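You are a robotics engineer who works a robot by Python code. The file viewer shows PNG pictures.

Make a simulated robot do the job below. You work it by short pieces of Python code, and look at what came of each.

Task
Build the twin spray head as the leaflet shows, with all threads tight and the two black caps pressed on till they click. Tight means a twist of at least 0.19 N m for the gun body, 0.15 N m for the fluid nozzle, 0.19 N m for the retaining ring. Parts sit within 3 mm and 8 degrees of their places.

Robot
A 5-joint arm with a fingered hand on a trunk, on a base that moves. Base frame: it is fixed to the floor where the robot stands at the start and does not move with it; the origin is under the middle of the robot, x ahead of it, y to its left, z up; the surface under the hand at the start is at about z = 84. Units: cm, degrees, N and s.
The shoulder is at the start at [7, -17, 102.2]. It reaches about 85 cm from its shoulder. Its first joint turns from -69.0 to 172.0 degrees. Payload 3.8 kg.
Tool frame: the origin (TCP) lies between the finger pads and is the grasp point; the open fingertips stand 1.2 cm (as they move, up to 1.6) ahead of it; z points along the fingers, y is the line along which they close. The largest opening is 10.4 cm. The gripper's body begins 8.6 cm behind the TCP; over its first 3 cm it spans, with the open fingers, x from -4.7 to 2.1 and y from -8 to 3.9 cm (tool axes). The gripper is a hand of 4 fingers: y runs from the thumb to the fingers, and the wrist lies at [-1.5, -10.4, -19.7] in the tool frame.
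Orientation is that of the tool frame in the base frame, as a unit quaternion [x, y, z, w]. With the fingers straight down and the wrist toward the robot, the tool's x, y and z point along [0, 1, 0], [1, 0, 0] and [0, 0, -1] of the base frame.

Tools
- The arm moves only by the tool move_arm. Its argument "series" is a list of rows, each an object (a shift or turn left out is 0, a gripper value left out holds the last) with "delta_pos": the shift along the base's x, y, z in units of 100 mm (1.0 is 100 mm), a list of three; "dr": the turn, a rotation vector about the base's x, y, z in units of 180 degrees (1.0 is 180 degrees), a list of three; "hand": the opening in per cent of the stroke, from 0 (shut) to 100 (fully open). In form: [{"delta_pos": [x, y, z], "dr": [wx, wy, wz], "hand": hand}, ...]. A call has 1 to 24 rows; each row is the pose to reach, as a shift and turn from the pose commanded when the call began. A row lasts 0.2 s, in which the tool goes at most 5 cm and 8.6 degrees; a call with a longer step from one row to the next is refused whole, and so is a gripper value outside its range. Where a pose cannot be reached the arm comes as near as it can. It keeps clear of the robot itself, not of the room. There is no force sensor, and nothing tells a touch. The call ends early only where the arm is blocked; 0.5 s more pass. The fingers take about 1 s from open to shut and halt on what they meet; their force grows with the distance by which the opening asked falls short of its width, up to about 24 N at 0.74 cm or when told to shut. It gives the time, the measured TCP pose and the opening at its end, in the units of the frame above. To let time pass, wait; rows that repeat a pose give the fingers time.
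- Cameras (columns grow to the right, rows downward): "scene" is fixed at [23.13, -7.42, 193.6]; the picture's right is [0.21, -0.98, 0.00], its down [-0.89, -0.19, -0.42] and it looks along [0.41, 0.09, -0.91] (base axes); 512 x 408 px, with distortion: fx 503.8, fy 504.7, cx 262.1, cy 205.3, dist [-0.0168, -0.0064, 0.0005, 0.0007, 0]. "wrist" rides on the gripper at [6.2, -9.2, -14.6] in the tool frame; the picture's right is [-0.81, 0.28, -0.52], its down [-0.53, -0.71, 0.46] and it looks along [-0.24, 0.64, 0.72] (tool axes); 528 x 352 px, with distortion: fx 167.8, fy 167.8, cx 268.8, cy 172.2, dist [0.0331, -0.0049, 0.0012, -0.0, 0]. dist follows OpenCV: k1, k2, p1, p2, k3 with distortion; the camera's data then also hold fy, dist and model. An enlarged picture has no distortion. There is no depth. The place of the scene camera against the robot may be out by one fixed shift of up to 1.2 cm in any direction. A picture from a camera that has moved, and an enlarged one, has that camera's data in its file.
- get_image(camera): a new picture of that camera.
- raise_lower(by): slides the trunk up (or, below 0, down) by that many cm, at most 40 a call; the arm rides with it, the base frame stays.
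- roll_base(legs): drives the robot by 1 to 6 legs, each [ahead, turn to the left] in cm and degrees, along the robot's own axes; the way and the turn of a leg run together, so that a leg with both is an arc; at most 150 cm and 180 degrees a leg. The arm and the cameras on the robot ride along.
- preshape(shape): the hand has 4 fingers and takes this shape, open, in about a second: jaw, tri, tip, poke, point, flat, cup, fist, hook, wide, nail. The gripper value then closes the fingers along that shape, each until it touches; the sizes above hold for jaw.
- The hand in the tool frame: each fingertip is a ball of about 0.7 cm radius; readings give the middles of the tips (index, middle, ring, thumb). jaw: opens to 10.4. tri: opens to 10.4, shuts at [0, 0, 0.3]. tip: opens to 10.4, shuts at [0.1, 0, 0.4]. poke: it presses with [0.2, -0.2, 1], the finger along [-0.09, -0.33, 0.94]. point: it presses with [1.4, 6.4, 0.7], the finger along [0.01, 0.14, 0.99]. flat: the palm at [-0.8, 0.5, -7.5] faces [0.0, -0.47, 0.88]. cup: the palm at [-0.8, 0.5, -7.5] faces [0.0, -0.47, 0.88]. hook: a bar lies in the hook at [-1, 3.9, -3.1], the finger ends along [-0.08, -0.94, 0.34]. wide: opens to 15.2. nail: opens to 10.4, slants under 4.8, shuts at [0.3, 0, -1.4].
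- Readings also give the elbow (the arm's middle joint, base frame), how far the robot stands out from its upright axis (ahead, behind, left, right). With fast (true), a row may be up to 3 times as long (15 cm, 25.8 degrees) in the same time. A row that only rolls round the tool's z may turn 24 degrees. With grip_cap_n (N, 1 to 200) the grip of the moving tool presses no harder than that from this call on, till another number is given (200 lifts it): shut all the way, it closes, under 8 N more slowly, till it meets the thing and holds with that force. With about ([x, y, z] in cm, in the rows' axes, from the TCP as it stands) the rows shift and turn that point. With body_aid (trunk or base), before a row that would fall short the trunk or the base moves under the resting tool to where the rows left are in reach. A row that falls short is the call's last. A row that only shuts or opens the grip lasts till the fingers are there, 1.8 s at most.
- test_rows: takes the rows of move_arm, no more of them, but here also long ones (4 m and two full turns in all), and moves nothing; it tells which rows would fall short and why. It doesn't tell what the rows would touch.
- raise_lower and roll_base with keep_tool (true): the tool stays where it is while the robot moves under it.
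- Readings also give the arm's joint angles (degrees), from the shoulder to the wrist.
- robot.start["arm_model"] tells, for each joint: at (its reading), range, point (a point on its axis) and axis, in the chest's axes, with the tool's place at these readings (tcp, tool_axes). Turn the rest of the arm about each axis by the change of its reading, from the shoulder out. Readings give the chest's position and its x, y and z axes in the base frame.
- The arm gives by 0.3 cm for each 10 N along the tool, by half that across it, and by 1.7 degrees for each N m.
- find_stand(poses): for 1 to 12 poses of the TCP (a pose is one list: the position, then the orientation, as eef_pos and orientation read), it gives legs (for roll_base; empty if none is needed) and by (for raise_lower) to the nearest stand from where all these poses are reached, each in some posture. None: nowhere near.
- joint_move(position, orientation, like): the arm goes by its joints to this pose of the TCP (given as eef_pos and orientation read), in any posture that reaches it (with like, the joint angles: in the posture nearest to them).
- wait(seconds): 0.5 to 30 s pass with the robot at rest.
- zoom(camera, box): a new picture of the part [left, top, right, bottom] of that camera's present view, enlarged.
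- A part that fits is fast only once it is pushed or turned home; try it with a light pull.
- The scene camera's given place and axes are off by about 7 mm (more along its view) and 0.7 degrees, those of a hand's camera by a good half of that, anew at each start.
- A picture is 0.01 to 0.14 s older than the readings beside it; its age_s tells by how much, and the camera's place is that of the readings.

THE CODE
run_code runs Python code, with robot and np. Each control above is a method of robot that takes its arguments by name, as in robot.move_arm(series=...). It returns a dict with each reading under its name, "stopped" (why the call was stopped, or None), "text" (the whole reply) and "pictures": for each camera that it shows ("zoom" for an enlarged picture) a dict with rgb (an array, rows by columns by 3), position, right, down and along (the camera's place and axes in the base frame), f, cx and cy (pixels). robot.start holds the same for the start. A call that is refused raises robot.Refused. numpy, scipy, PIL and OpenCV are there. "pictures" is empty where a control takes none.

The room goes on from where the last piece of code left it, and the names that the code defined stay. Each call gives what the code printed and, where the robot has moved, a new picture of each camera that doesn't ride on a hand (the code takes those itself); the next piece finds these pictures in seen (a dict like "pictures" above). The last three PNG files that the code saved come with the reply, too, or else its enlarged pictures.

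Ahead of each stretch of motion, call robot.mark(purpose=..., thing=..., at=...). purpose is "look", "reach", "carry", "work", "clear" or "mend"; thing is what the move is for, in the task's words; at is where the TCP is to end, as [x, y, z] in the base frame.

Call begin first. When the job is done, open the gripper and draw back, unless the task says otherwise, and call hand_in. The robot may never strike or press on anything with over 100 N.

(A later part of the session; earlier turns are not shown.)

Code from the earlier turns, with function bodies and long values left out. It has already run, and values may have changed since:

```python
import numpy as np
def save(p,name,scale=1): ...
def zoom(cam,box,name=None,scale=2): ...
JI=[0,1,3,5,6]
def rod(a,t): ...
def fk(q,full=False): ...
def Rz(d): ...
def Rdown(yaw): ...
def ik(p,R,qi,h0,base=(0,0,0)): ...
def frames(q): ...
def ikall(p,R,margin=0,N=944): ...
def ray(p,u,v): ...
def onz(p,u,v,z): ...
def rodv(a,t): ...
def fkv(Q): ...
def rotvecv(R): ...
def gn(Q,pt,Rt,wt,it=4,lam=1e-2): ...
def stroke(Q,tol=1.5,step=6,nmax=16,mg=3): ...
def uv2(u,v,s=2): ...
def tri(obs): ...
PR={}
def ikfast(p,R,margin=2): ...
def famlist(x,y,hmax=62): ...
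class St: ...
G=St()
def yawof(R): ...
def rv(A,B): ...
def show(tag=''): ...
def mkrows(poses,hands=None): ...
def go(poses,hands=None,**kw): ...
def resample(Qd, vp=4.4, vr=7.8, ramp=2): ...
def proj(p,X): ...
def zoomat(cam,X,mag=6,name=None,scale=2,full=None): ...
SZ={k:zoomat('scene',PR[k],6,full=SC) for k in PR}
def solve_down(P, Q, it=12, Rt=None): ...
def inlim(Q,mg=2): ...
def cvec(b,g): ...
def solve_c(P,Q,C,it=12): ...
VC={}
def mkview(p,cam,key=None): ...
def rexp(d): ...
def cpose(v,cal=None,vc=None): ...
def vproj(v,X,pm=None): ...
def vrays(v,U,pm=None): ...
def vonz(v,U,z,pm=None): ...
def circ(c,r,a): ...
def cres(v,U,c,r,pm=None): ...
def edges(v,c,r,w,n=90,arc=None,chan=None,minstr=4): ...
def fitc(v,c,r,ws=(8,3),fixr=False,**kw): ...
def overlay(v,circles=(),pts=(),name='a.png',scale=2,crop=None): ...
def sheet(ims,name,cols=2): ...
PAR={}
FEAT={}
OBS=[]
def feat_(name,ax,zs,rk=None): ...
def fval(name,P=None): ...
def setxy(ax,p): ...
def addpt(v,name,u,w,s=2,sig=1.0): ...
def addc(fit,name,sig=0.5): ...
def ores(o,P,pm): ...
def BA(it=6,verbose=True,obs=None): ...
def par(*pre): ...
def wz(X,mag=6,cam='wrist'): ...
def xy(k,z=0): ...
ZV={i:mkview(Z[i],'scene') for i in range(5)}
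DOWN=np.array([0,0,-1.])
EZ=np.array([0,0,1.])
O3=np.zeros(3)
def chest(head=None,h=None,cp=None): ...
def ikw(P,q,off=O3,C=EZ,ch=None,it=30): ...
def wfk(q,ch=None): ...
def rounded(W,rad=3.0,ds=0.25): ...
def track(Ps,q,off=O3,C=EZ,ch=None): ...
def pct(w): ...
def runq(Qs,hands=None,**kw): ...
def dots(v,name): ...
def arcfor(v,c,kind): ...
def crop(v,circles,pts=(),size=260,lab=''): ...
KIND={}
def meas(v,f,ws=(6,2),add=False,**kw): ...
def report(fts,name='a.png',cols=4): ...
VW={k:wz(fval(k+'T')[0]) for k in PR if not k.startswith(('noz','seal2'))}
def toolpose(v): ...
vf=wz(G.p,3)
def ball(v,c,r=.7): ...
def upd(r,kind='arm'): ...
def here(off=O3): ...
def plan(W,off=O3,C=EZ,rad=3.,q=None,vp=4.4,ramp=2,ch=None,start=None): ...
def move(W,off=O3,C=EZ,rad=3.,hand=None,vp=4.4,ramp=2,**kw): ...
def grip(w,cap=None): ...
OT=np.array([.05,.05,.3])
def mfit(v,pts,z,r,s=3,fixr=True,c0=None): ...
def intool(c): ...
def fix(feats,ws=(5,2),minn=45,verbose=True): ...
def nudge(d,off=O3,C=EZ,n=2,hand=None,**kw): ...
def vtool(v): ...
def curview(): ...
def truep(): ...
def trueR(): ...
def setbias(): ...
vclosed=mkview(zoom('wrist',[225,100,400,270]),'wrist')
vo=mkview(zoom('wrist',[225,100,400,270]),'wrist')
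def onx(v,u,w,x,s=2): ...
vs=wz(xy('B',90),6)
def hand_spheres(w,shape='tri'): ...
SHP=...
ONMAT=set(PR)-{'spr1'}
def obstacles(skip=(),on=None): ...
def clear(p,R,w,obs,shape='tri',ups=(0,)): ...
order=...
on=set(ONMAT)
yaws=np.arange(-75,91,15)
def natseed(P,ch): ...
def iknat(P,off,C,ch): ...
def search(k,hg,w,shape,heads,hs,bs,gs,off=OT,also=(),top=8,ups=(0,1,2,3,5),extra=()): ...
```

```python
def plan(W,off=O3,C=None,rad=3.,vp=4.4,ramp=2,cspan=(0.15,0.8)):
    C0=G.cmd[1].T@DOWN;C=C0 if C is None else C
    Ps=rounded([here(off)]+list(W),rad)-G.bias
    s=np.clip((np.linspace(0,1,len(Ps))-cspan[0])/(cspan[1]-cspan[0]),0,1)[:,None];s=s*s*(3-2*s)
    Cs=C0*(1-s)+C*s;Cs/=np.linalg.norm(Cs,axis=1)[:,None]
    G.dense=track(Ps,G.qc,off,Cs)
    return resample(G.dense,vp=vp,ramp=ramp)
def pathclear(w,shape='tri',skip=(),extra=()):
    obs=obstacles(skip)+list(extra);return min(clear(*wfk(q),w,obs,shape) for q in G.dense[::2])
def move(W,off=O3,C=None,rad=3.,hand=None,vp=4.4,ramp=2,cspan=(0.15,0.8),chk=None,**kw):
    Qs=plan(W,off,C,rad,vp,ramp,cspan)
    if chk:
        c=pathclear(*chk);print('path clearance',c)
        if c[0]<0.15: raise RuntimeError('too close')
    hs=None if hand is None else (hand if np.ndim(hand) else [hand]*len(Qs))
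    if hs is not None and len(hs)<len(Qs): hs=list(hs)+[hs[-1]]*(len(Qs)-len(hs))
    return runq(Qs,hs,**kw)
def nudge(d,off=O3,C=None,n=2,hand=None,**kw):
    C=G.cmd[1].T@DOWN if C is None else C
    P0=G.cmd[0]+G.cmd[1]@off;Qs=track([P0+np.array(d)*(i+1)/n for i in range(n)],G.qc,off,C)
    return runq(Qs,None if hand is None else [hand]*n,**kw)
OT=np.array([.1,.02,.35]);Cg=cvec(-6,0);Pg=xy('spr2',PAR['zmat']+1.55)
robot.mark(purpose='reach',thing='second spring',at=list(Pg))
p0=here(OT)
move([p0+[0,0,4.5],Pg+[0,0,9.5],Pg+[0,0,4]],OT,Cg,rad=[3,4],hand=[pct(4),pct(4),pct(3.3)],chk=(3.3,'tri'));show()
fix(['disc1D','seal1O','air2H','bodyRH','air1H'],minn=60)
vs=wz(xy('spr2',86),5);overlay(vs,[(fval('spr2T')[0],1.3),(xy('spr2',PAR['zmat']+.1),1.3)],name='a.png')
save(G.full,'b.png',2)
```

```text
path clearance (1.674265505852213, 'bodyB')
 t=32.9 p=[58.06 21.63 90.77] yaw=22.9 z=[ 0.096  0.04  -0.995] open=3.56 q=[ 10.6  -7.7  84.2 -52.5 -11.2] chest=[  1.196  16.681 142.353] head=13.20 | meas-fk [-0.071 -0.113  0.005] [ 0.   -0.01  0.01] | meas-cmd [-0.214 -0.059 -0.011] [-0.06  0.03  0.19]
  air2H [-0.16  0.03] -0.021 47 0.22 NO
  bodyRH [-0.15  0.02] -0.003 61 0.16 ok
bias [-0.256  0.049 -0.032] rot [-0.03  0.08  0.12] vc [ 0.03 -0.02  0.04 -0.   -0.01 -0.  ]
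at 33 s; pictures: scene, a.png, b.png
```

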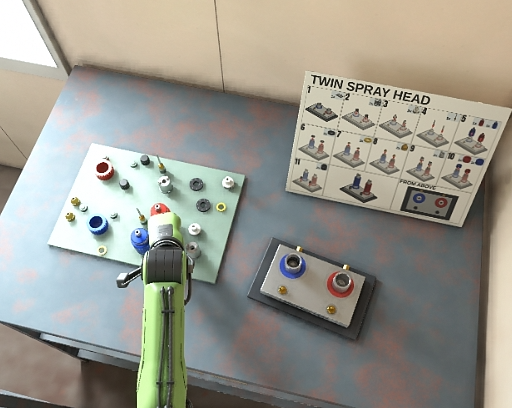

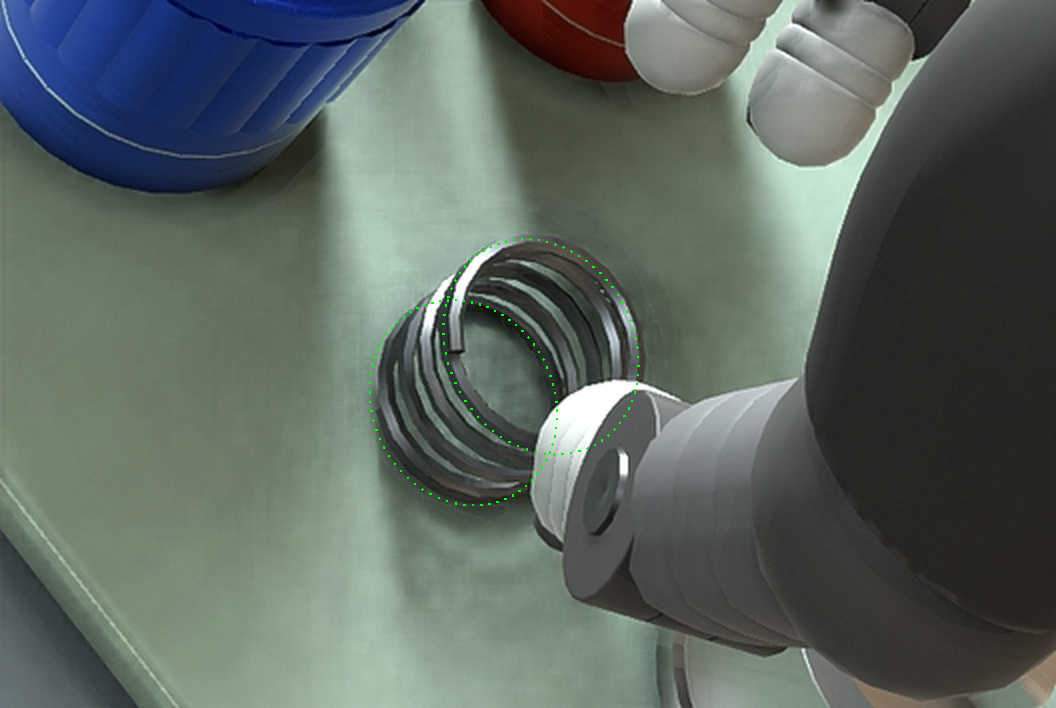

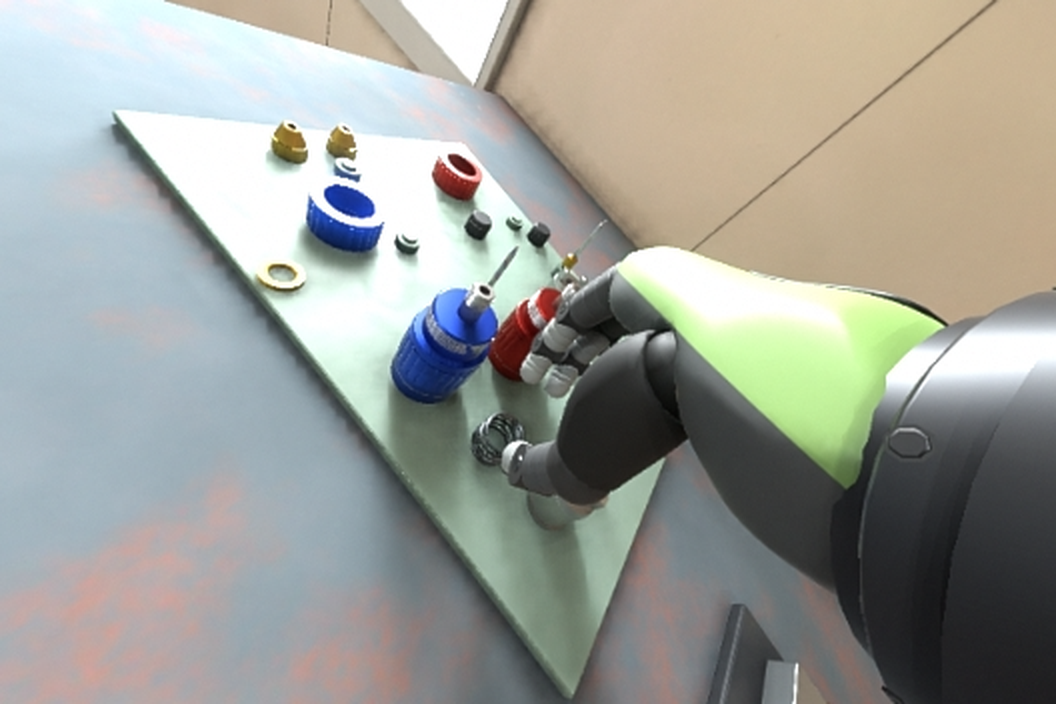

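```python
def visible(f):
    c,r=fval(f);v=curview();Y=(c-v['position'])@v['M']
    if Y[2]<5: return False
    u=proj(G.full,c)[0];return 8<u[0]<520 and 8<u[1]<344 and (u[0]<262 or u[1]<110 or u[1]>262 and u[0]<400)
MATF=['disc1D','disc2D','seal1O','seal2O','air1H','air2H','bodyRH','bodyBH','ringRI','ringBI','cap1C']
def matfix(**kw): return fix([f for f in MATF if FEAT[f][0] in ONMAT and visible(f)],**{'minn':70,'ws':(7,2),**kw})
matfix();BA(2);par('z','h','spr2');setbias()
vs=wz(xy('spr2',86),5)
t=mfit(vs,[(378,390),(386,445),(430,488),(475,504),(400,318),(515,495)],PAR['zmat']+.1,1.33,s=2);t2=mfit(vs,[(530,235),(590,255),(630,305),(645,350),(480,255),(455,290)],PAR['zmat']+2.1,1.31,s=2);print(t['c'],t2['c'])
Pg[:2]=(t['c'][:2]+t2['c'][:2])/2
vn=wz(xy('noz2',86)+[2,0,0]);overlay(vn,[(fval(k+'T')[0],.4) for k in('noz1','noz2','pegB')],name='b.png')
move([Pg+[0,0,2.5],Pg],OT,rad=1,vp=1.8,chk=(3.5,'tri',('spr2',)));show()
matfix();print('off',here(OT)-Pg)
vs=wz(xy('spr2',86),5);overlay(vs,[(fval('spr2T')[0],1.3)],name='a.png')
```

```text
seal2O [ 0.05 -0.04] -0.001 90 0.11 ok
  bodyBH [ 0.03 -0.01] -0.001 90 0.06 ok
  ringRI [-0.04 -0.07] -0.009 90 0.11 ok
  ringBI [ 0.01 -0.06] -0.006 90 0.13 ok
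  cap1C [-0.05 -0.03] 0.013 76 0.33 ok
bias [-0.299  0.04  -0.002] rot [-0.    0.07  0.11] vc [-0.02 -0.03  0.07  0.02 -0.02 -0.01]
scene [-0.914 -0.37   1.204  0.483  0.189  0.147] +- [0.16 0.15 0.15 0.07 0.07 0.08]
wrist [ 0.154 -0.136  0.821 -0.325 -0.13  -0.328] +- [0.1  0.09 0.13 0.06 0.05 0.07]
bad [('c1', 'start', 1.5), ('bodyRT', 'start', 1.4), ('pis1T', 'start', 1.6), ('spr2T', 6, 1.7)] median 0.29
hair=3.304(0.10) hbody=8.463(0.11) hcap=1.871(0.11) hdisc=0.686(0.10) hndl=7.937(0.12) hnoz=2.387(0.29) hpeg=1.052(0.26) hpin=1.779(0.02) hpis=2.810(0.11) hring=2.410(0.10) hseal=0.450(0.10) hsock=3.278(0.01) hspr=2.147(0.12) spr2.x=58.311(0.10) spr2.y=21.734(0.10) zblack=85.282(0.22) zmat=84.915(0.20) zplate=87.576(0.17) ztable=83.000(0.00)
bias [-0.299  0.04  -0.002] rot [-0.    0.07  0.11] vc [-0.02 -0.03  0.07  0.02 -0.02 -0.01]
[58.387 21.748 85.015] [58.432 21.746 87.015]
path clearance (0.3889102048846256, 'bodyR')
 t=34.2 p=[58.76 21.33 87.  ] yaw=21.6 z=[ 0.097  0.036 -0.995] open=3.56 q=[ 12.2  -6.6  74.6 -44.4  -9.6] chest=[  1.196  16.681 142.355] head=13.20 | meas-fk [-0.082 -0.068  0.006] [-0.05 -0.07 -0.03] | meas-cmd [ 0.067 -0.263  0.163] [-0.16  0.03 -0.17]
  seal2O [0.08 0.02] -0.05 10 0.35 NO
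  bodyBH [-0.35 -0.09] 0.209 67 0.21 NO
  ringRI [-0.49 -0.23] -0.027 90 0.13 NO
  ringBI [-0.21 -0.2 ] -0.008 13 0.46 NO
  cap1C [-0.43 -0.13] -0.0 73 0.31 NO
bias [-0.05  -0.179  0.066] rot [-0.17  0.08 -0.03] vc [0. 0. 0. 0. 0. 0.]
off [ 0.249 -0.219  0.067]
at 34 s; pictures: scene, b.png, a.png
```

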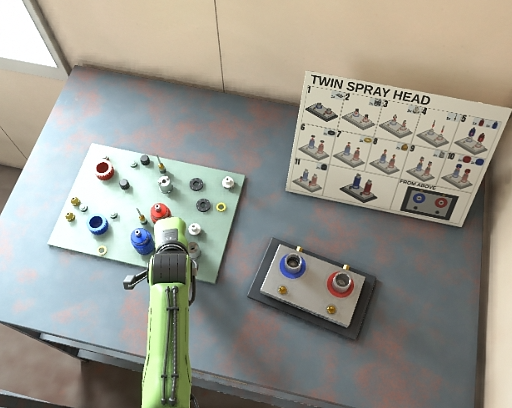

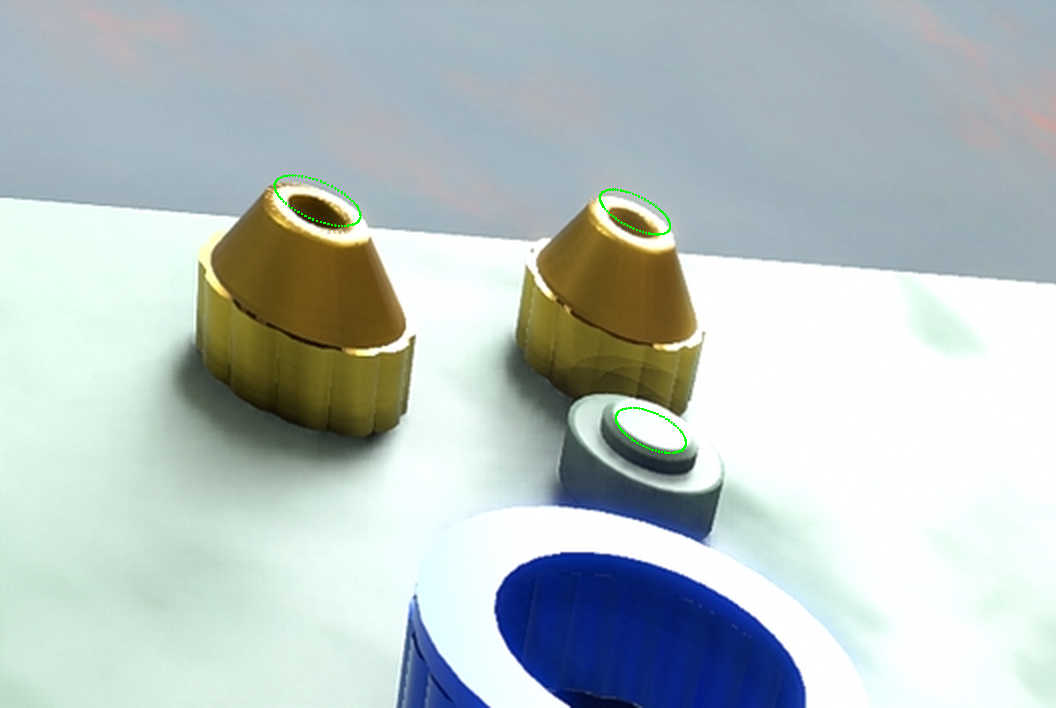

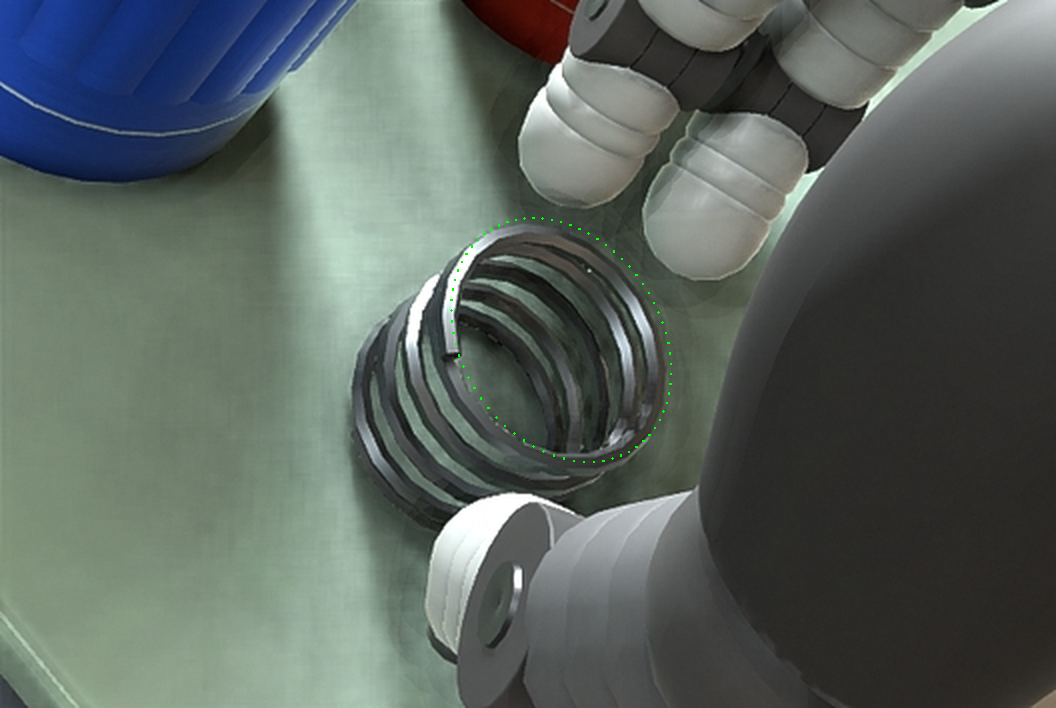

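```python
addpt(vn,'noz2T',317,210);addpt(vn,'noz1T',633,221);addpt(vn,'pegBT',653,427)
fix([f for f in MATF if FEAT[f][0] in ONMAT and visible(f)],ws=(12,2),minn=70)
for f in('ringRI','cap1C'):
    t=meas(wz(fval(f)[0]),f,ws=(12,2));print(f,t['d'],t['n'],t['rms'])
print('qc',G.qc,'q',G.q,'dir',np.sign(G.dense[-1]-G.dense[-3]))
mc={6:[-0.05,-0.088,0.16],7:[-0.049,-0.123,-0.108],9:[-0.256,-0.166,-0.15],10:[-0.109,-0.12,0.144],11:[-0.12,-0.175,-0.036],13:[-0.214,-0.059,-0.011],14:[0.067,-0.263,0.163]}
for k,d in mc.items():
    vv=[o['v'] for o in OBS if o['v']['key']==k] or [curview()]
    cmd=np.array(G.log[k-1]['eef_pos'])-d;p,R=vtool(vv[0]);q=np.array(G.log[k-1]['joint angles'])[JI]
    C=EZ if k<13 else Cg;qc,_=ikw(cmd,q,O3,C)
    print(k,'true-cmd',p-cmd,'true-fk',p-wfk(q)[0],'q-qc',(q-qc).round(2),'q',q)
```

```text
seal2O [-0.2  -0.16] -0.011 90 0.13 ok
  bodyBH [-0.35 -0.09] 0.209 66 0.21 NO
  ringRI [-0.49 -0.23] -0.025 90 0.11 NO
  ringBI [-0.3  -0.21] -0.02 89 0.17 NO
  cap1C [-0.43 -0.13] 0.004 75 0.3 NO
bias [ 0.029 -0.157  0.165] rot [-0.16  0.07 -0.04] vc [ 0.08  0.02  0.1   0.02 -0.02 -0.01]
ringRI [-0.073  0.017] 89 0.11908871669352325
cap1C [-0.049  0.026] 76 0.4068846509831577
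qc [ 12.029  -6.803  74.416 -43.944  -9.772] q [ 12.2  -6.6  74.6 -44.4  -9.6] dir [ 1.  1. -1.  1.  1.]
6 true-cmd [-0.009  0.01   0.16 ] true-fk [-0.144 -0.033 -0.037] q-qc [ 0.22 -0.    0.02 -0.16  0.12] q [ 20.2   2.6  82.5 -65.7   4.2]
7 true-cmd [-0.11  -0.123 -0.049] true-fk [-0.047 -0.03   0.109] q-qc [-0.04  0.07 -0.23  0.15  0.33] q [ 21.1   2.5  63.2 -47.5   4.1]
9 true-cmd [-0.244 -0.075 -0.061] true-fk [ 0.009 -0.044  0.076] q-qc [-0.52  0.07  0.34  0.21  0.1 ] q [  6.6  22.5  94.1 -70.9  39.1]
10 true-cmd [-0.084 -0.052  0.092] true-fk [-0.08  -0.068  0.013] q-qc [-0.06  0.03  0.2  -0.06  0.08] q [  7.1  21.7  89.1 -65.8  37.6]
11 true-cmd [ 0.01  -0.106  0.055] true-fk [-0.099 -0.009 -0.057] q-qc [ 0.14  0.12 -0.04 -0.1   0.23] q [  7.1  21.7  89.  -65.7  37.6]
13 true-cmd [-0.337  0.028 -0.021] true-fk [-0.195 -0.026 -0.006] q-qc [-0.17 -0.11  0.2  -0.12 -0.24] q [ 10.6  -7.7  84.2 -52.5 -11.2]
14 true-cmd [ 0.029 -0.158  0.165] true-fk [-0.119  0.038  0.007] q-qc [ 0.17  0.2   0.19 -0.46  0.17] q [ 12.2  -6.6  74.6 -44.4  -9.6]
at 34 s; pictures: 203_zoom.png, 204_zoom.png, 205_zoom.png
```

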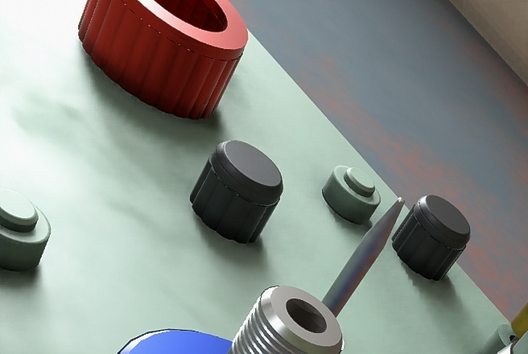

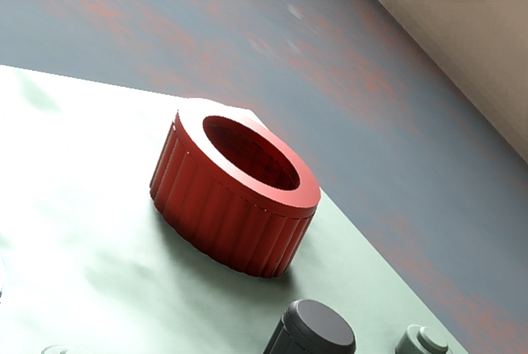

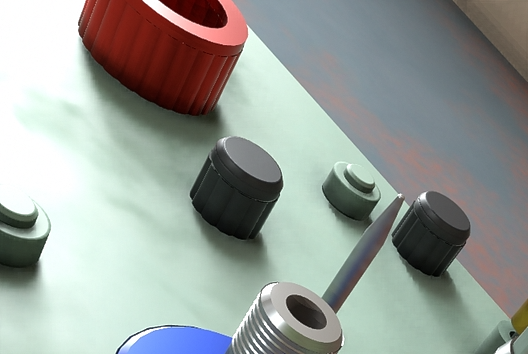

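```python
HIST=[]
def setbias():
    G.bias=truep()-G.cmd[0];HIST.append((len(G.log),G.qc.copy(),G.q.copy(),G.cmd[0].copy(),truep()))
    print('bias',G.bias,'rot',rv(trueR(),G.cmd[1]).round(2),'q-qc',(G.q-G.qc).round(2),'vc',VC.get(len(G.log),np.zeros(6))[:3].round(2))
def fix(feats,ws=(10,2),minn=45,verbose=False,dmax=0.7):
    out=[];bad=[]
    for f in feats:
        c,r=fval(f)
        v=wz(c,6 if r<2 else 5);t=meas(v,f,ws=ws)
        good=t is not None and (t['n']>=minn or (KIND.get(f)=='dots')) and t['rms']<0.42 and abs(t['dr'])<0.025+0.005*r and np.linalg.norm(t['d'])<dmax
        if verbose and t: print(' ',f,t['d'].round(2),round(t['dr'],3),t['n'],round(t['rms'],2),'ok' if good else 'NO')
        if good: addc(t,f,0.4);out.append(t)
        else: bad.append(f)
    if out: BA(3,False)
    print('fix',[(o['f'],round(o['rms'],1)) for o in OBS if o['v']['key']==len(G.log)],'no',bad)
    setbias();return out
def matfix(**kw): return fix([f for f in MATF if FEAT[f][0] in ONMAT and visible(f)],**{'minn':70,**kw})
matfix();d=Pg-here(OT);print(d)
nudge(d,OT);matfix();print('off',here(OT)-Pg)
grip(0,8);matfix()
vs=wz(xy('spr2',86),6);overlay(vs,name='a.png',scale=3)
```

```text
fix [('seal2O', 0.2), ('seal2O', 0.2), ('bodyBH', 0.1), ('ringRI', 0.2), ('ringBI', 0.1), ('cap1C', 0.3)] no []
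bias [ 0.012 -0.194  0.194] rot [-0.13  0.09 -0.09] q-qc [ 0.17  0.2   0.18 -0.46  0.17] vc [ 0.06 -0.01  0.13]
[-0.311  0.234 -0.195]
fix [('seal2O', 0.1), ('bodyBH', 0.1), ('ringRI', 0.2), ('ringBI', 0.2), ('cap1C', 0.4)] no []
bias [-0.014 -0.165  0.086] rot [ 0.01  0.14 -0.27] q-qc [ 0.22  0.2  -0.13 -0.25  0.41] vc [-0.04 -0.04 -0.02]
off [-0.025  0.029 -0.107]
opening 2.29 [[0.84, 1.76, 0.4], [-0.9, 1.55, 0.44], [-2.52, -0.66, -5.42], [0.06, -2.09, 0.33]]
fix [('seal2O', 0.2), ('bodyBH', 0.1), ('ringRI', 0.2), ('ringBI', 0.2), ('cap1C', 0.4)] no []
bias [ 0.007 -0.145  0.122] rot [ 0.01  0.13 -0.28] q-qc [ 0.22  0.1  -0.03 -0.25  0.41] vc [-0.03 -0.03 -0.  ]
at 36 s; pictures: scene, a.png
```

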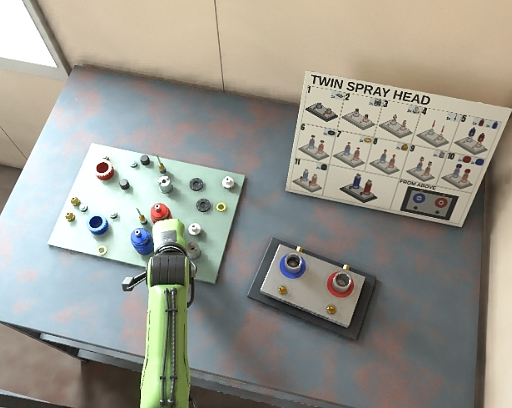

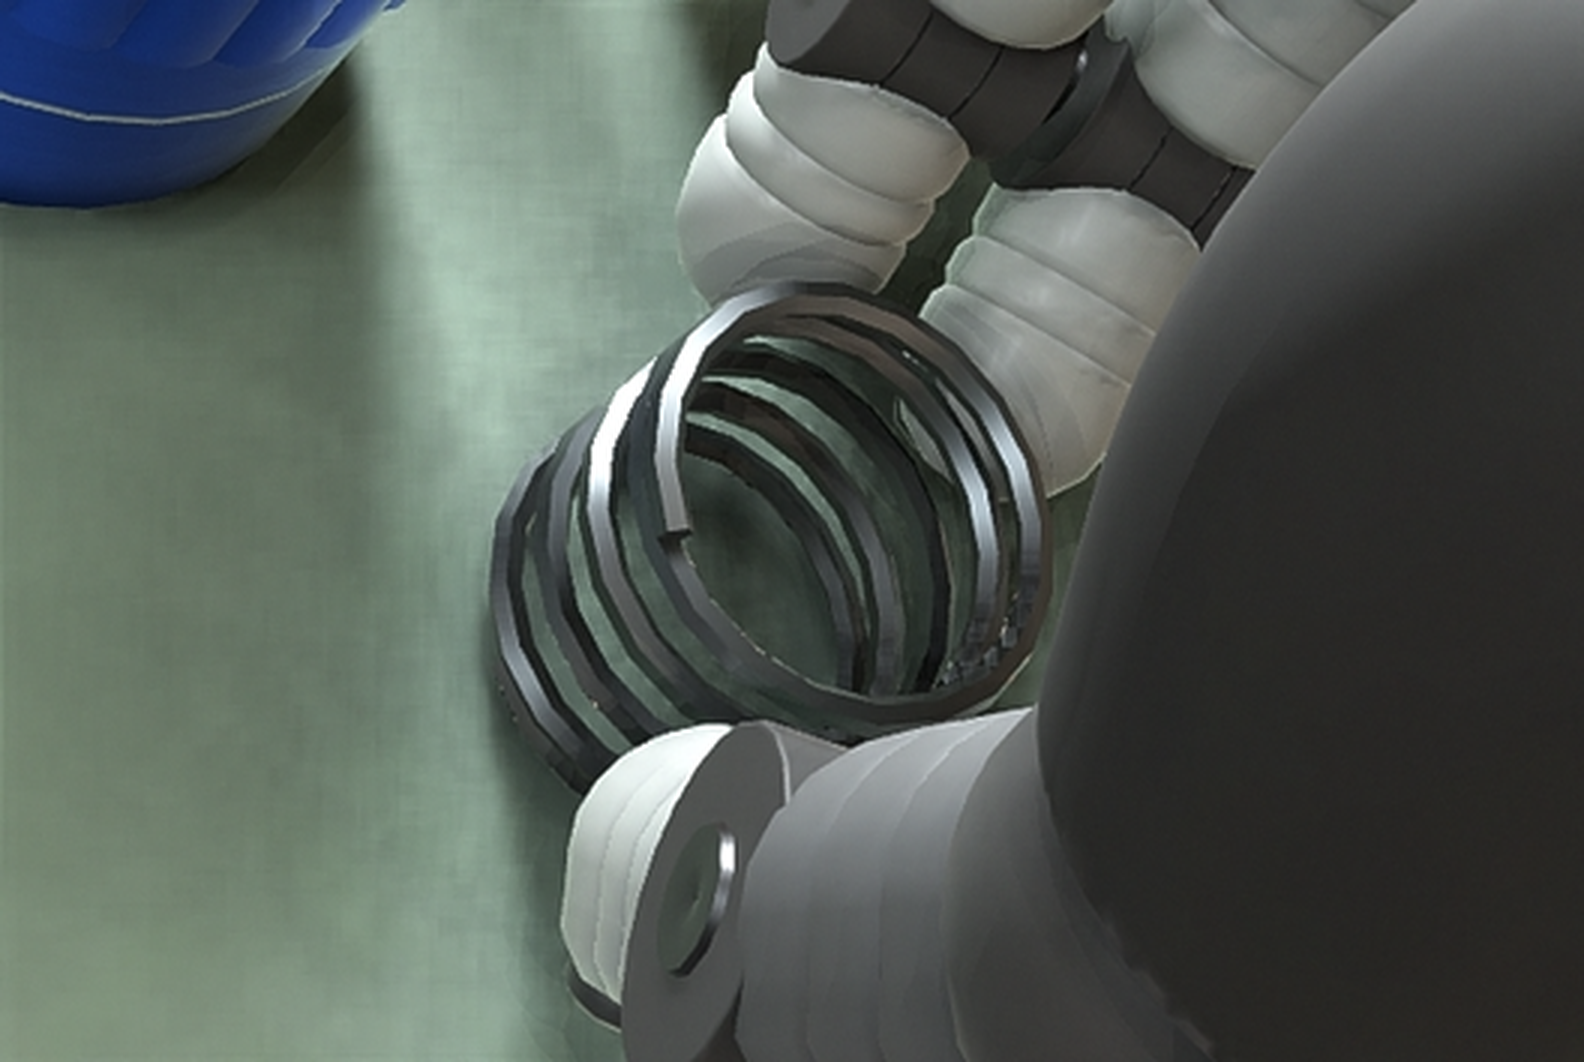

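```python
fb=mfit(vs,[(490,580),(497,520),(525,470),(493,680),(530,745),(570,790)],PAR['zmat']+.1,1.34)
ft=mfit(vs,[(790,280),(860,292),(920,315),(985,385),(1040,490),(1052,560),(1035,660),(990,705),(740,292),(690,335)],PAR['zmat']+2.1,1.31)
print(fb['c'],ft['c'],fb['rms'],ft['rms'])
c=(fb['c']+ft['c'])/2;c[2]=PAR['zmat'];HELD=intool(c);CH=trueR().T@DOWN;print(HELD,CH)
ONMAT.discard('spr2')
def resample(Qd,vp=4.4,vr=7.8,ramp=2):
    p,R,_,_=fkv(Qd)
    dp=np.linalg.norm(np.diff(p,axis=0),axis=1)/vp
    dr=np.degrees(np.linalg.norm(rotvecv(R[1:]@R[:-1].transpose(0,2,1)),axis=1))/vr
    s=np.r_[0,np.cumsum(np.maximum(dp,dr))];L=s[-1]
    n=2
    while True:
        k=np.arange(1,n+1);w=np.minimum(np.minimum(1,k/(ramp+1)),np.minimum(1,((n+1-k)/(ramp+2))**1.7))
        if w.sum()>=L: break
        n+=1
    ss=np.cumsum(w)/w.sum()*L
    return np.stack([np.interp(ss,s,Qd[:,j]) for j in range(5)],1)
robot.mark(purpose='carry',thing='second spring',at=list(xy('R',93.5)))
p0=here(HELD);zt=fval('boreR')[0][2]
move([p0+[0,0,10],xy('R',zt+4),xy('R',zt+1.0)],HELD,rad=[3.5,2.5],chk=(2.4,'tri'));show()
fix(['discR','discB','boreB','boreR'],minn=40)
c=here(HELD);print('foot-rim',c-fval('boreR')[0])
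vs=wz(G.p+[0,0,-1.5],6);overlay(vs,[fval('boreR'),(c+[0,0,2.1],1.31),(c+[0,0,.1],1.34)],name='a.png')
```

```text
[58.409 21.72  84.902] [58.497 21.727 86.902] 1.1946417354565058 1.8165857753822952
[ 0.013 -0.128  1.959] [-0.001 -0.103  0.995]
path clearance (0.6817540866907752, 'bodyR')
 t=39.4 p=[ 57.3  -16.83  93.47] yaw=-33.6 z=[ 0.092 -0.057 -0.994] open=2.09 q=[ -1.8  34.8  92.4 -62.8  56.8] chest=[  1.195  16.68  142.358] head=13.20 | meas-fk [-0.202 -0.106 -0.118] [-0.05  0.01 -0.05] | meas-cmd [-0.202 -0.244 -0.13 ] [ 0.03 -0.28 -0.17]
fix [('discR', 0.3), ('discB', 0.3), ('boreB', 0.2), ('boreR', 0.3)] no []
bias [-0.086 -0.21  -0.011] rot [ 0.08 -0.27 -0.21] q-qc [-0.21  0.2  -0.05  0.41  0.44] vc [ 0.1  -0.03 -0.06]
foot-rim [-0.071 -0.123  0.912]
at 39 s; pictures: scene, a.png
```

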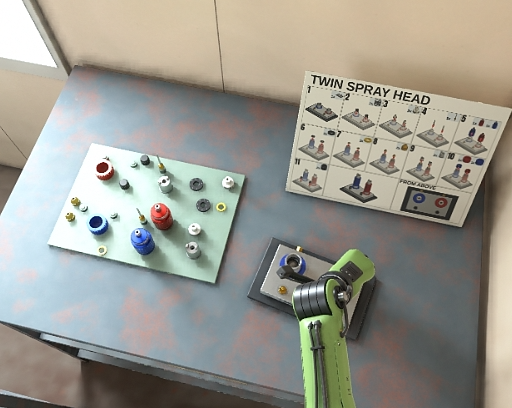

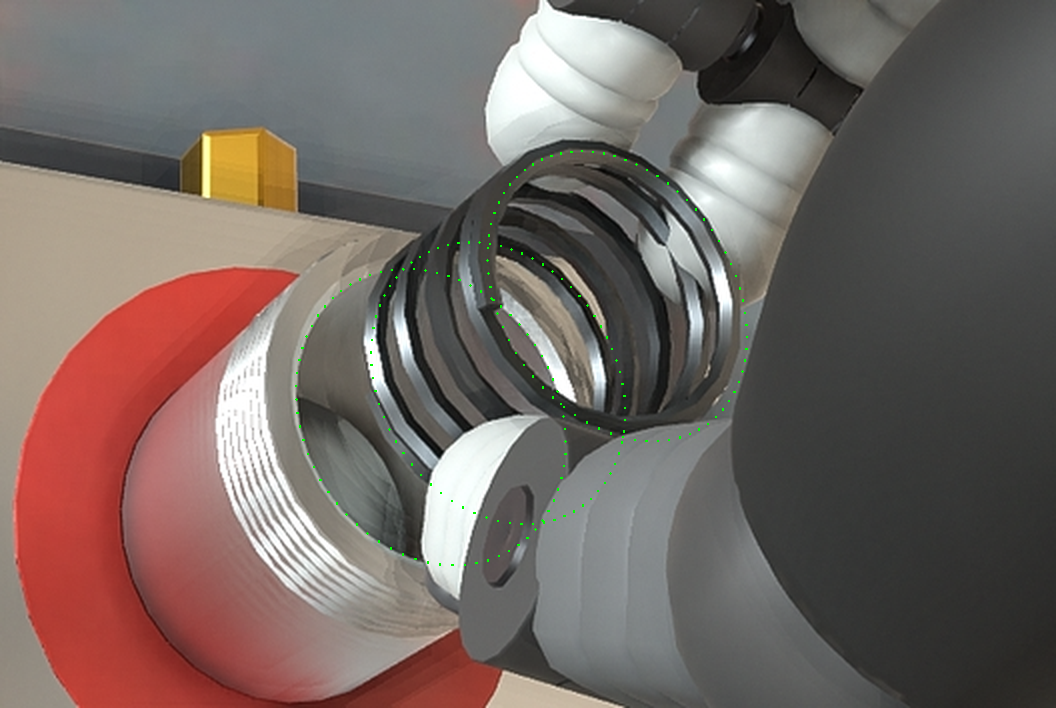

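```python
zb=c[2]
fb=mfit(vs,[(366,330),(372,295),(395,258),(372,385),(400,450),(425,480),(610,400),(592,335)],zb+.1,1.34,s=2)
ft=mfit(vs,[(580,140),(640,155),(690,195),(725,260),(740,310),(728,380),(700,412),(530,155),(490,190)],zb+2.1,1.31,s=2)
print(fb['c']-c,ft['c']-c,fb['rms'],ft['rms'])
c2=0.7*fb['c']+0.3*ft['c'];c2[2]=zb;HELD=intool(c2)
zt=fval('boreR')[0][2]
move([xy('R',zt+0.4),xy('R',zt-0.55)],HELD,rad=.3,vp=0.8)
fix(['discR','discB','boreB'],minn=40)
c=here(HELD);print('foot-rim',c-fval('boreR')[0],G.st['fingertips'])
vs=wz(G.p+[0,0,-1.5],6);overlay(vs,[fval('boreR'),(c+[0,0,2.1],1.31),(c+[0,0,.1],1.34)],name='a.png')
```

```text
[0.088 0.082 0.1  ] [0.113 0.03  2.1  ] 2.1887236839694855 1.0469373971457399
fix [('discR', 0.2), ('discB', 0.3), ('boreB', 0.2)] no []
bias [-0.033 -0.143  0.071] rot [-0.09  0.14 -0.22] q-qc [ 0.03  0.12  0.1  -0.17  0.1 ] vc [-0.01  0.   -0.04]
foot-rim [ 0.059  0.068 -0.483] [[0.86, 1.62, 0.37], [-0.92, 1.43, 0.36], [-2.47, -0.41, -6.5], [0.04, -1.87, 0.33]]
at 41 s; pictures: scene, a.png
```

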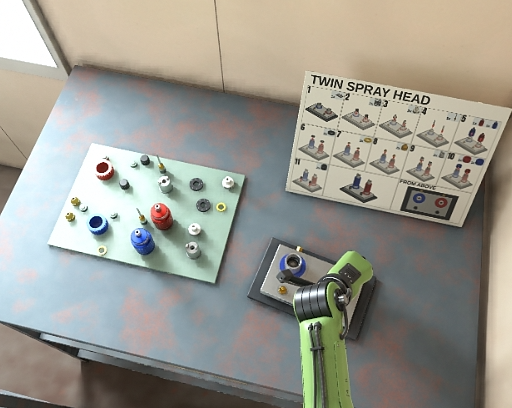

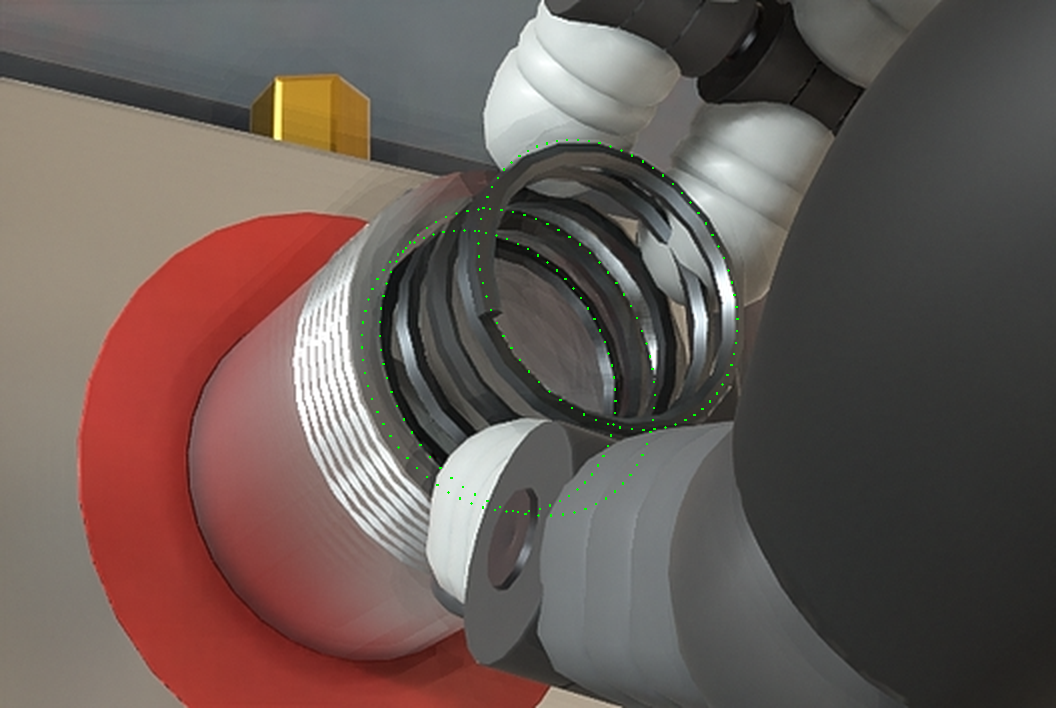

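```python
robot.mark(purpose='clear',thing='second spring',at=list(G.p+[0,0,4]))
grip(pct(3.6));fix(['discR','boreR','boreB'],minn=40)
vs=wz(xy('R',90),6);overlay(vs,[fval('boreR')],name='a.png')
HORN={}
for k,zi,a,b in(('air1',1,(447,422),(556,443)),('air2',4,(891,494),(987,446))):
    A,B=vonz(ZV[zi],[uv2(*a),uv2(*b)],PAR['zmat']+4.2);HORN[k]=np.degrees(np.arctan2(*(B-A)[1::-1]));print(k,HORN[k],np.linalg.norm(B-A),(A+B)/2-xy(k))
SHP['air']=[(1.75,.4),(1.45,3.3)]
def obstacles(skip=(),on=None):
    ks=[k for k in (ONMAT if on is None else on) if k not in skip]
    o=[(k,PAR[k+'.x'],PAR[k+'.y'],r,PAR['zmat']+h) for k in ks for r,h in SHP[k[:3]]]
    for k in HORN:
        if k in ks:
            for s in(-1,1): o.append((k,PAR[k+'.x']+s*np.cos(np.radians(HORN[k])),PAR[k+'.y']+s*np.sin(np.radians(HORN[k])),.45,PAR['zmat']+4.25))
    return o
search('pis1',2.25,2.2,'tri',[G.head],[G.cp[2]],(0,3,6),(-10,-5,0,5,10),also=[xy('B',92),xy('B',97)],top=8);
overlay(VW['pis1'],[(fval('pis1T')[0],.62),(xy('pis1',PAR['zmat']+1.2),1.38),(xy('pis1',PAR['zmat']+1.2),.62),(xy('pis1',PAR['zmat']),1.38)],name='b.png')
```

```text
opening 3.52 [[0.94, 2.56, 0.44], [-0.86, 2.48, 0.33], [-2.5, -0.72, -5.66], [-0.09, -2.52, 0.27]]
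fix [('discR', 0.3), ('boreR', 0.2), ('boreB', 0.2)] no []
bias [-0.079 -0.044  0.087] rot [-0.05 -0.01 -0.21] q-qc [ 0.03  0.02  0.1  -0.17  0.1 ] vc [ 0.09 -0.01 -0.02]
air1 -89.75695072631707 2.053666181671411 [ 0.051  0.028 88.933]
air2 -47.47320752035177 2.0732402097930294 [ 0.124  0.122 88.933]
0.71 air1 13.2 142.4 6 10 34 [True, True] [ 27.  -3.  57. -52. -23.]
0.63 air1 13.2 142.4 6 5 26 [True, True] [ 28.  -2.  57. -53. -13.]
0.56 air1 13.2 142.4 6 0 16 [True, True] [ 28.  -2.  57. -53.  -3.]
0.41 air1 13.2 142.4 3 0 16 [True, True] [ 26.  -2.  59. -51.  -3.]
0.46 air1 13.2 142.4 3 5 24 [True, True] [ 26.  -2.  59. -51. -12.]
0.52 air1 13.2 142.4 3 10 32 [True, True] [ 25.  -3.  60. -50. -22.]
0.53 air1 13.2 142.4 6 -5 7 [True, True] [ 27.  -1.  58. -53.   8.]
0.54 air1 13.2 142.4 6 -10 -2 [True, True] [ 25.  -1.  59. -52.  18.]
at 42 s; pictures: scene, a.png, b.png
```

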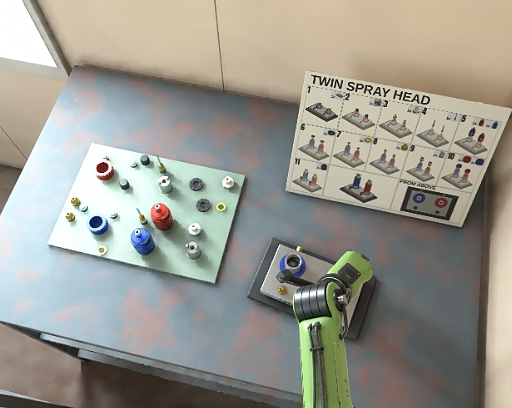

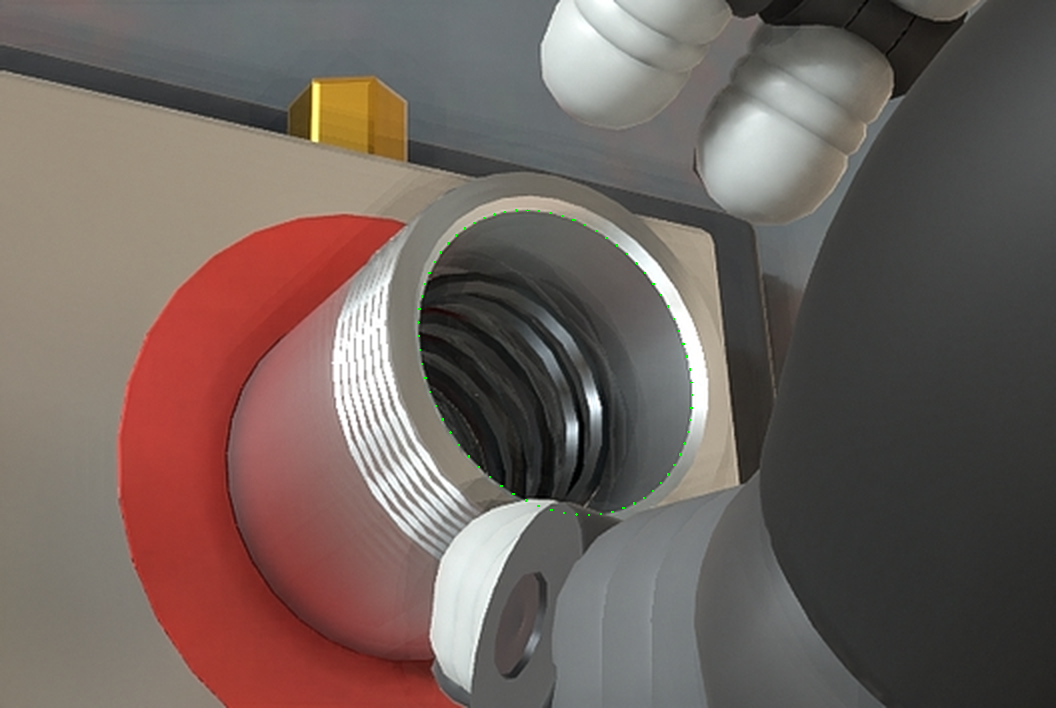

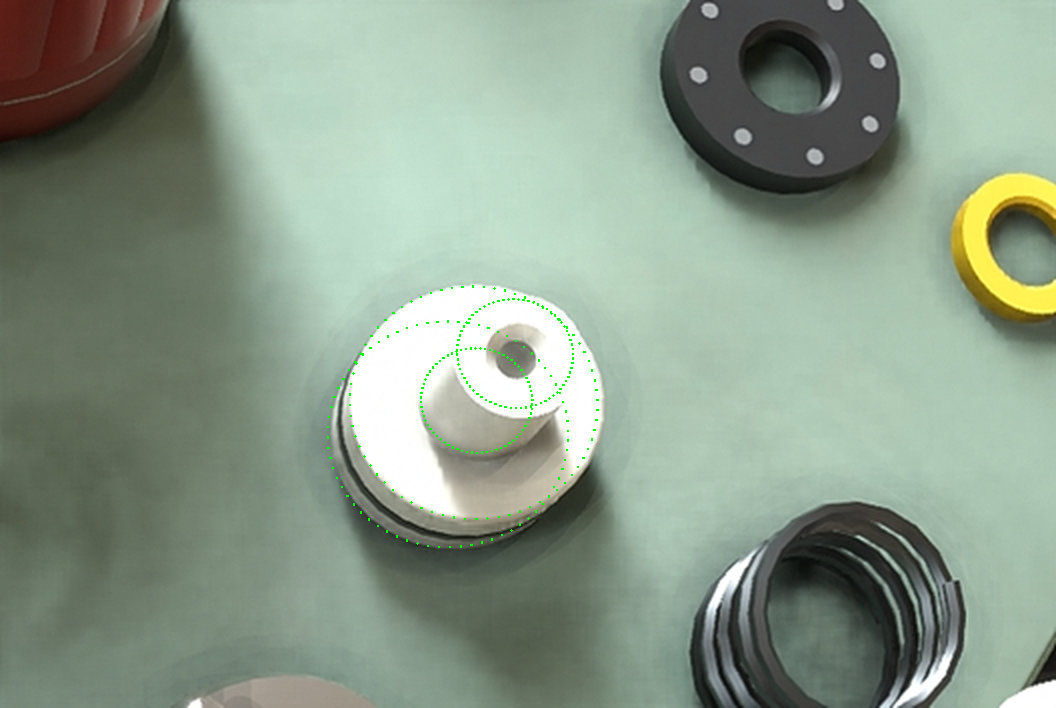

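```python
OS=np.array([.03,.1,.36]);Cg=cvec(3,0);Pg=xy('pis1',PAR['zmat']+2.2)
robot.mark(purpose='reach',thing='first piston',at=list(Pg))
p0=here(OS)
move([p0+[0,0,4],Pg+[0,0,8.5],Pg+[0,0,3]],OS,Cg,rad=[3,4],hand=[pct(3.5),pct(3.5),pct(2.1)],chk=(2.4,'tri'));show()
matfix()
PAR.update(hpisF=1.2,rpisF=1.39,rpisS=.65,hpisO=.55)
for k in('pis1','pis2'):
    feat_(k+'F',k,['zmat','hpisF'],'rpisF');KIND[k+'F']='far';feat_(k+'S',k,['zmat','hpis'],'rpisS')
vs=wz(xy('pis1',86),6);overlay(vs,[fval('pis1F'),fval('pis1S'),(xy('pis1',PAR['zmat']),1.39)],name='a.png')
report([meas(vs,'pis1F',ws=(5,2)),meas(VW['pis1'],'pis1F',ws=(5,2)),meas(SZ['pis1'],'pis1F',ws=(3,2)),meas(SZ['pis2'],'pis2F',ws=(3,2))],'b.png')
```

```text
path clearance (2.1744735555920993, 'pis1')
 t=45.7 p=[64.07 17.81 90.29] yaw=16.5 z=[-0.047 -0.013 -0.999] open=2.06 q=[ 24.5  -1.9  67.  -57.3  -3. ] chest=[  1.163  16.674 142.355] head=13.21 | meas-fk [-0.07   0.043 -0.007] [0.03 0.03 0.04] | meas-cmd [-0.139  0.12   0.079] [ 0.14 -0.2   0.11]
fix [('air2H', 0.2), ('bodyRH', 0.1), ('ringRI', 0.2), ('ringBI', 0.3), ('cap1C', 0.4)] no ['seal2O', 'air1H', 'bodyBH']
bias [-0.167  0.088  0.09 ] rot [ 0.13 -0.23 -0.  ] q-qc [-0.26 -0.08  0.5   0.01 -0.06] vc [0.11 0.09 0.04]
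0 pis1F 20 d [0.122 0.041] r 1.287 dr -0.103 n 44 rms 0.32
1 pis1F 6 d [ 0.045 -0.026] r 1.391 dr 0.001 n 75 rms 0.24
2 pis1F scene d [ 0.037 -0.01 ] r 1.394 dr 0.004 n 90 rms 0.12
3 pis2F scene d [0.047 0.033] r 1.375 dr -0.015 n 67 rms 0.21
at 46 s; pictures: scene, a.png, b.png
```

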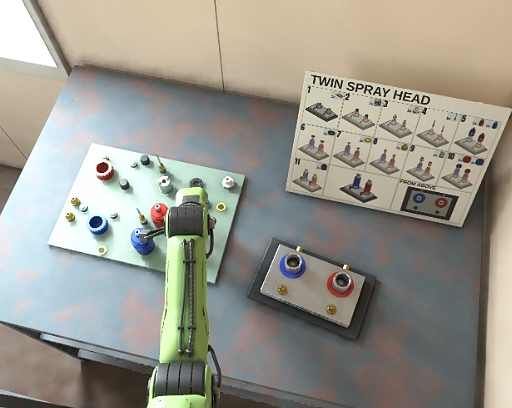

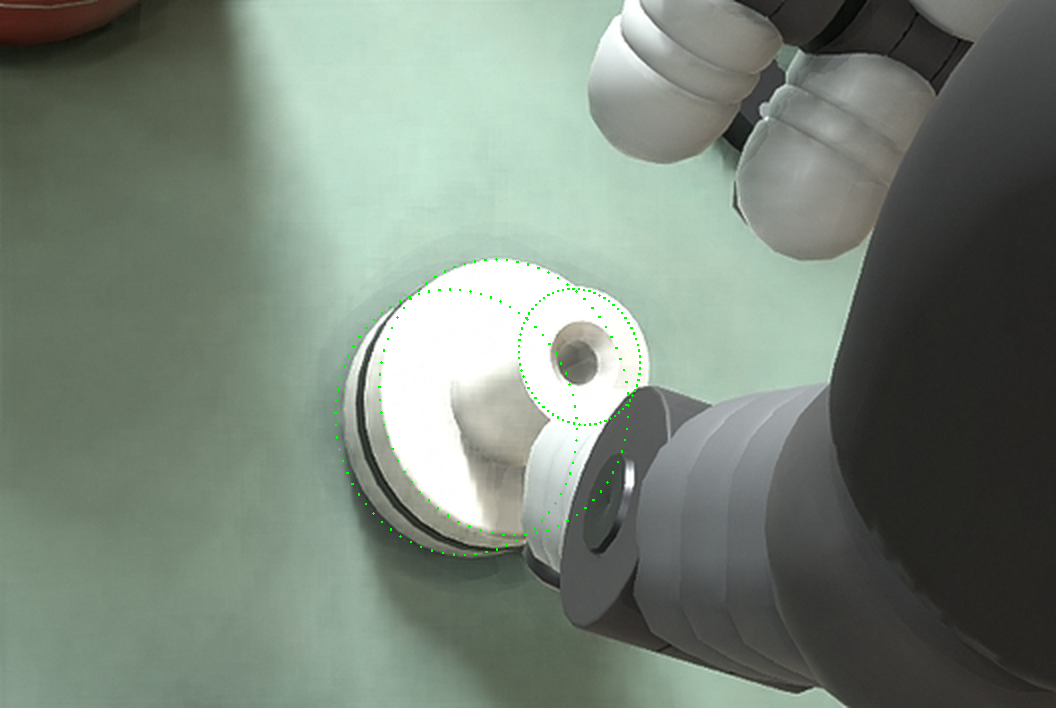

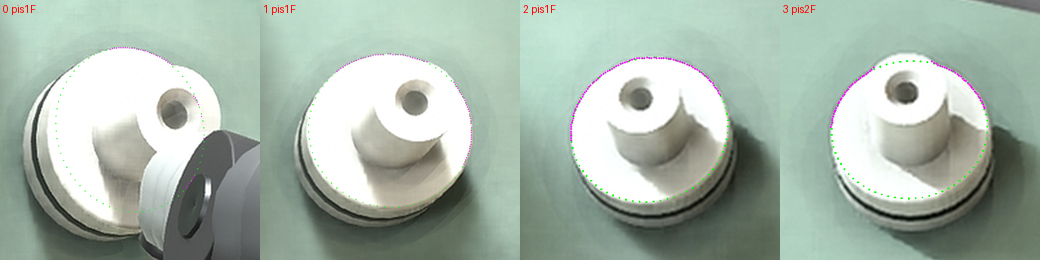

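```python
Pg+=[.04,-.03,0]
G.bslow=np.array([-.04,-.12,.08])
def final(W,off,vp=1.2,rad=.5,**kw):
    G.bias=G.bslow.copy();return move(W,off,vp=vp,rad=rad,**kw)
def learn(a=0.5): G.bslow=(1-a)*G.bslow+a*G.bias
final([Pg+[0,0,1.5],Pg],OS,vp=1.6,chk=(2.1,'tri',('pis1',)))
matfix();learn();print('off',here(OS)-Pg)
vs=wz(xy('pis1',86.5),6);overlay(vs,[fval('pis1F'),fval('pis1S')],[ball(vs,truep()+trueR()@np.array(t)) for t in G.st['fingertips']],name='a.png')
```

```text
path clearance (0.5786118048059358, 'air1')
fix [('air2H', 0.2), ('bodyRH', 0.1), ('ringRI', 0.3), ('ringBI', 0.4), ('cap1C', 0.4)] no ['air1H', 'bodyBH']
bias [-0.06  -0.046  0.17 ] rot [-0.01 -0.29 -0.  ] q-qc [-0.29 -0.03  0.68 -0.14 -0.06] vc [-0.08  0.03  0.09]
off [-0.02   0.074  0.09 ]
at 48 s; pictures: scene, a.png
```

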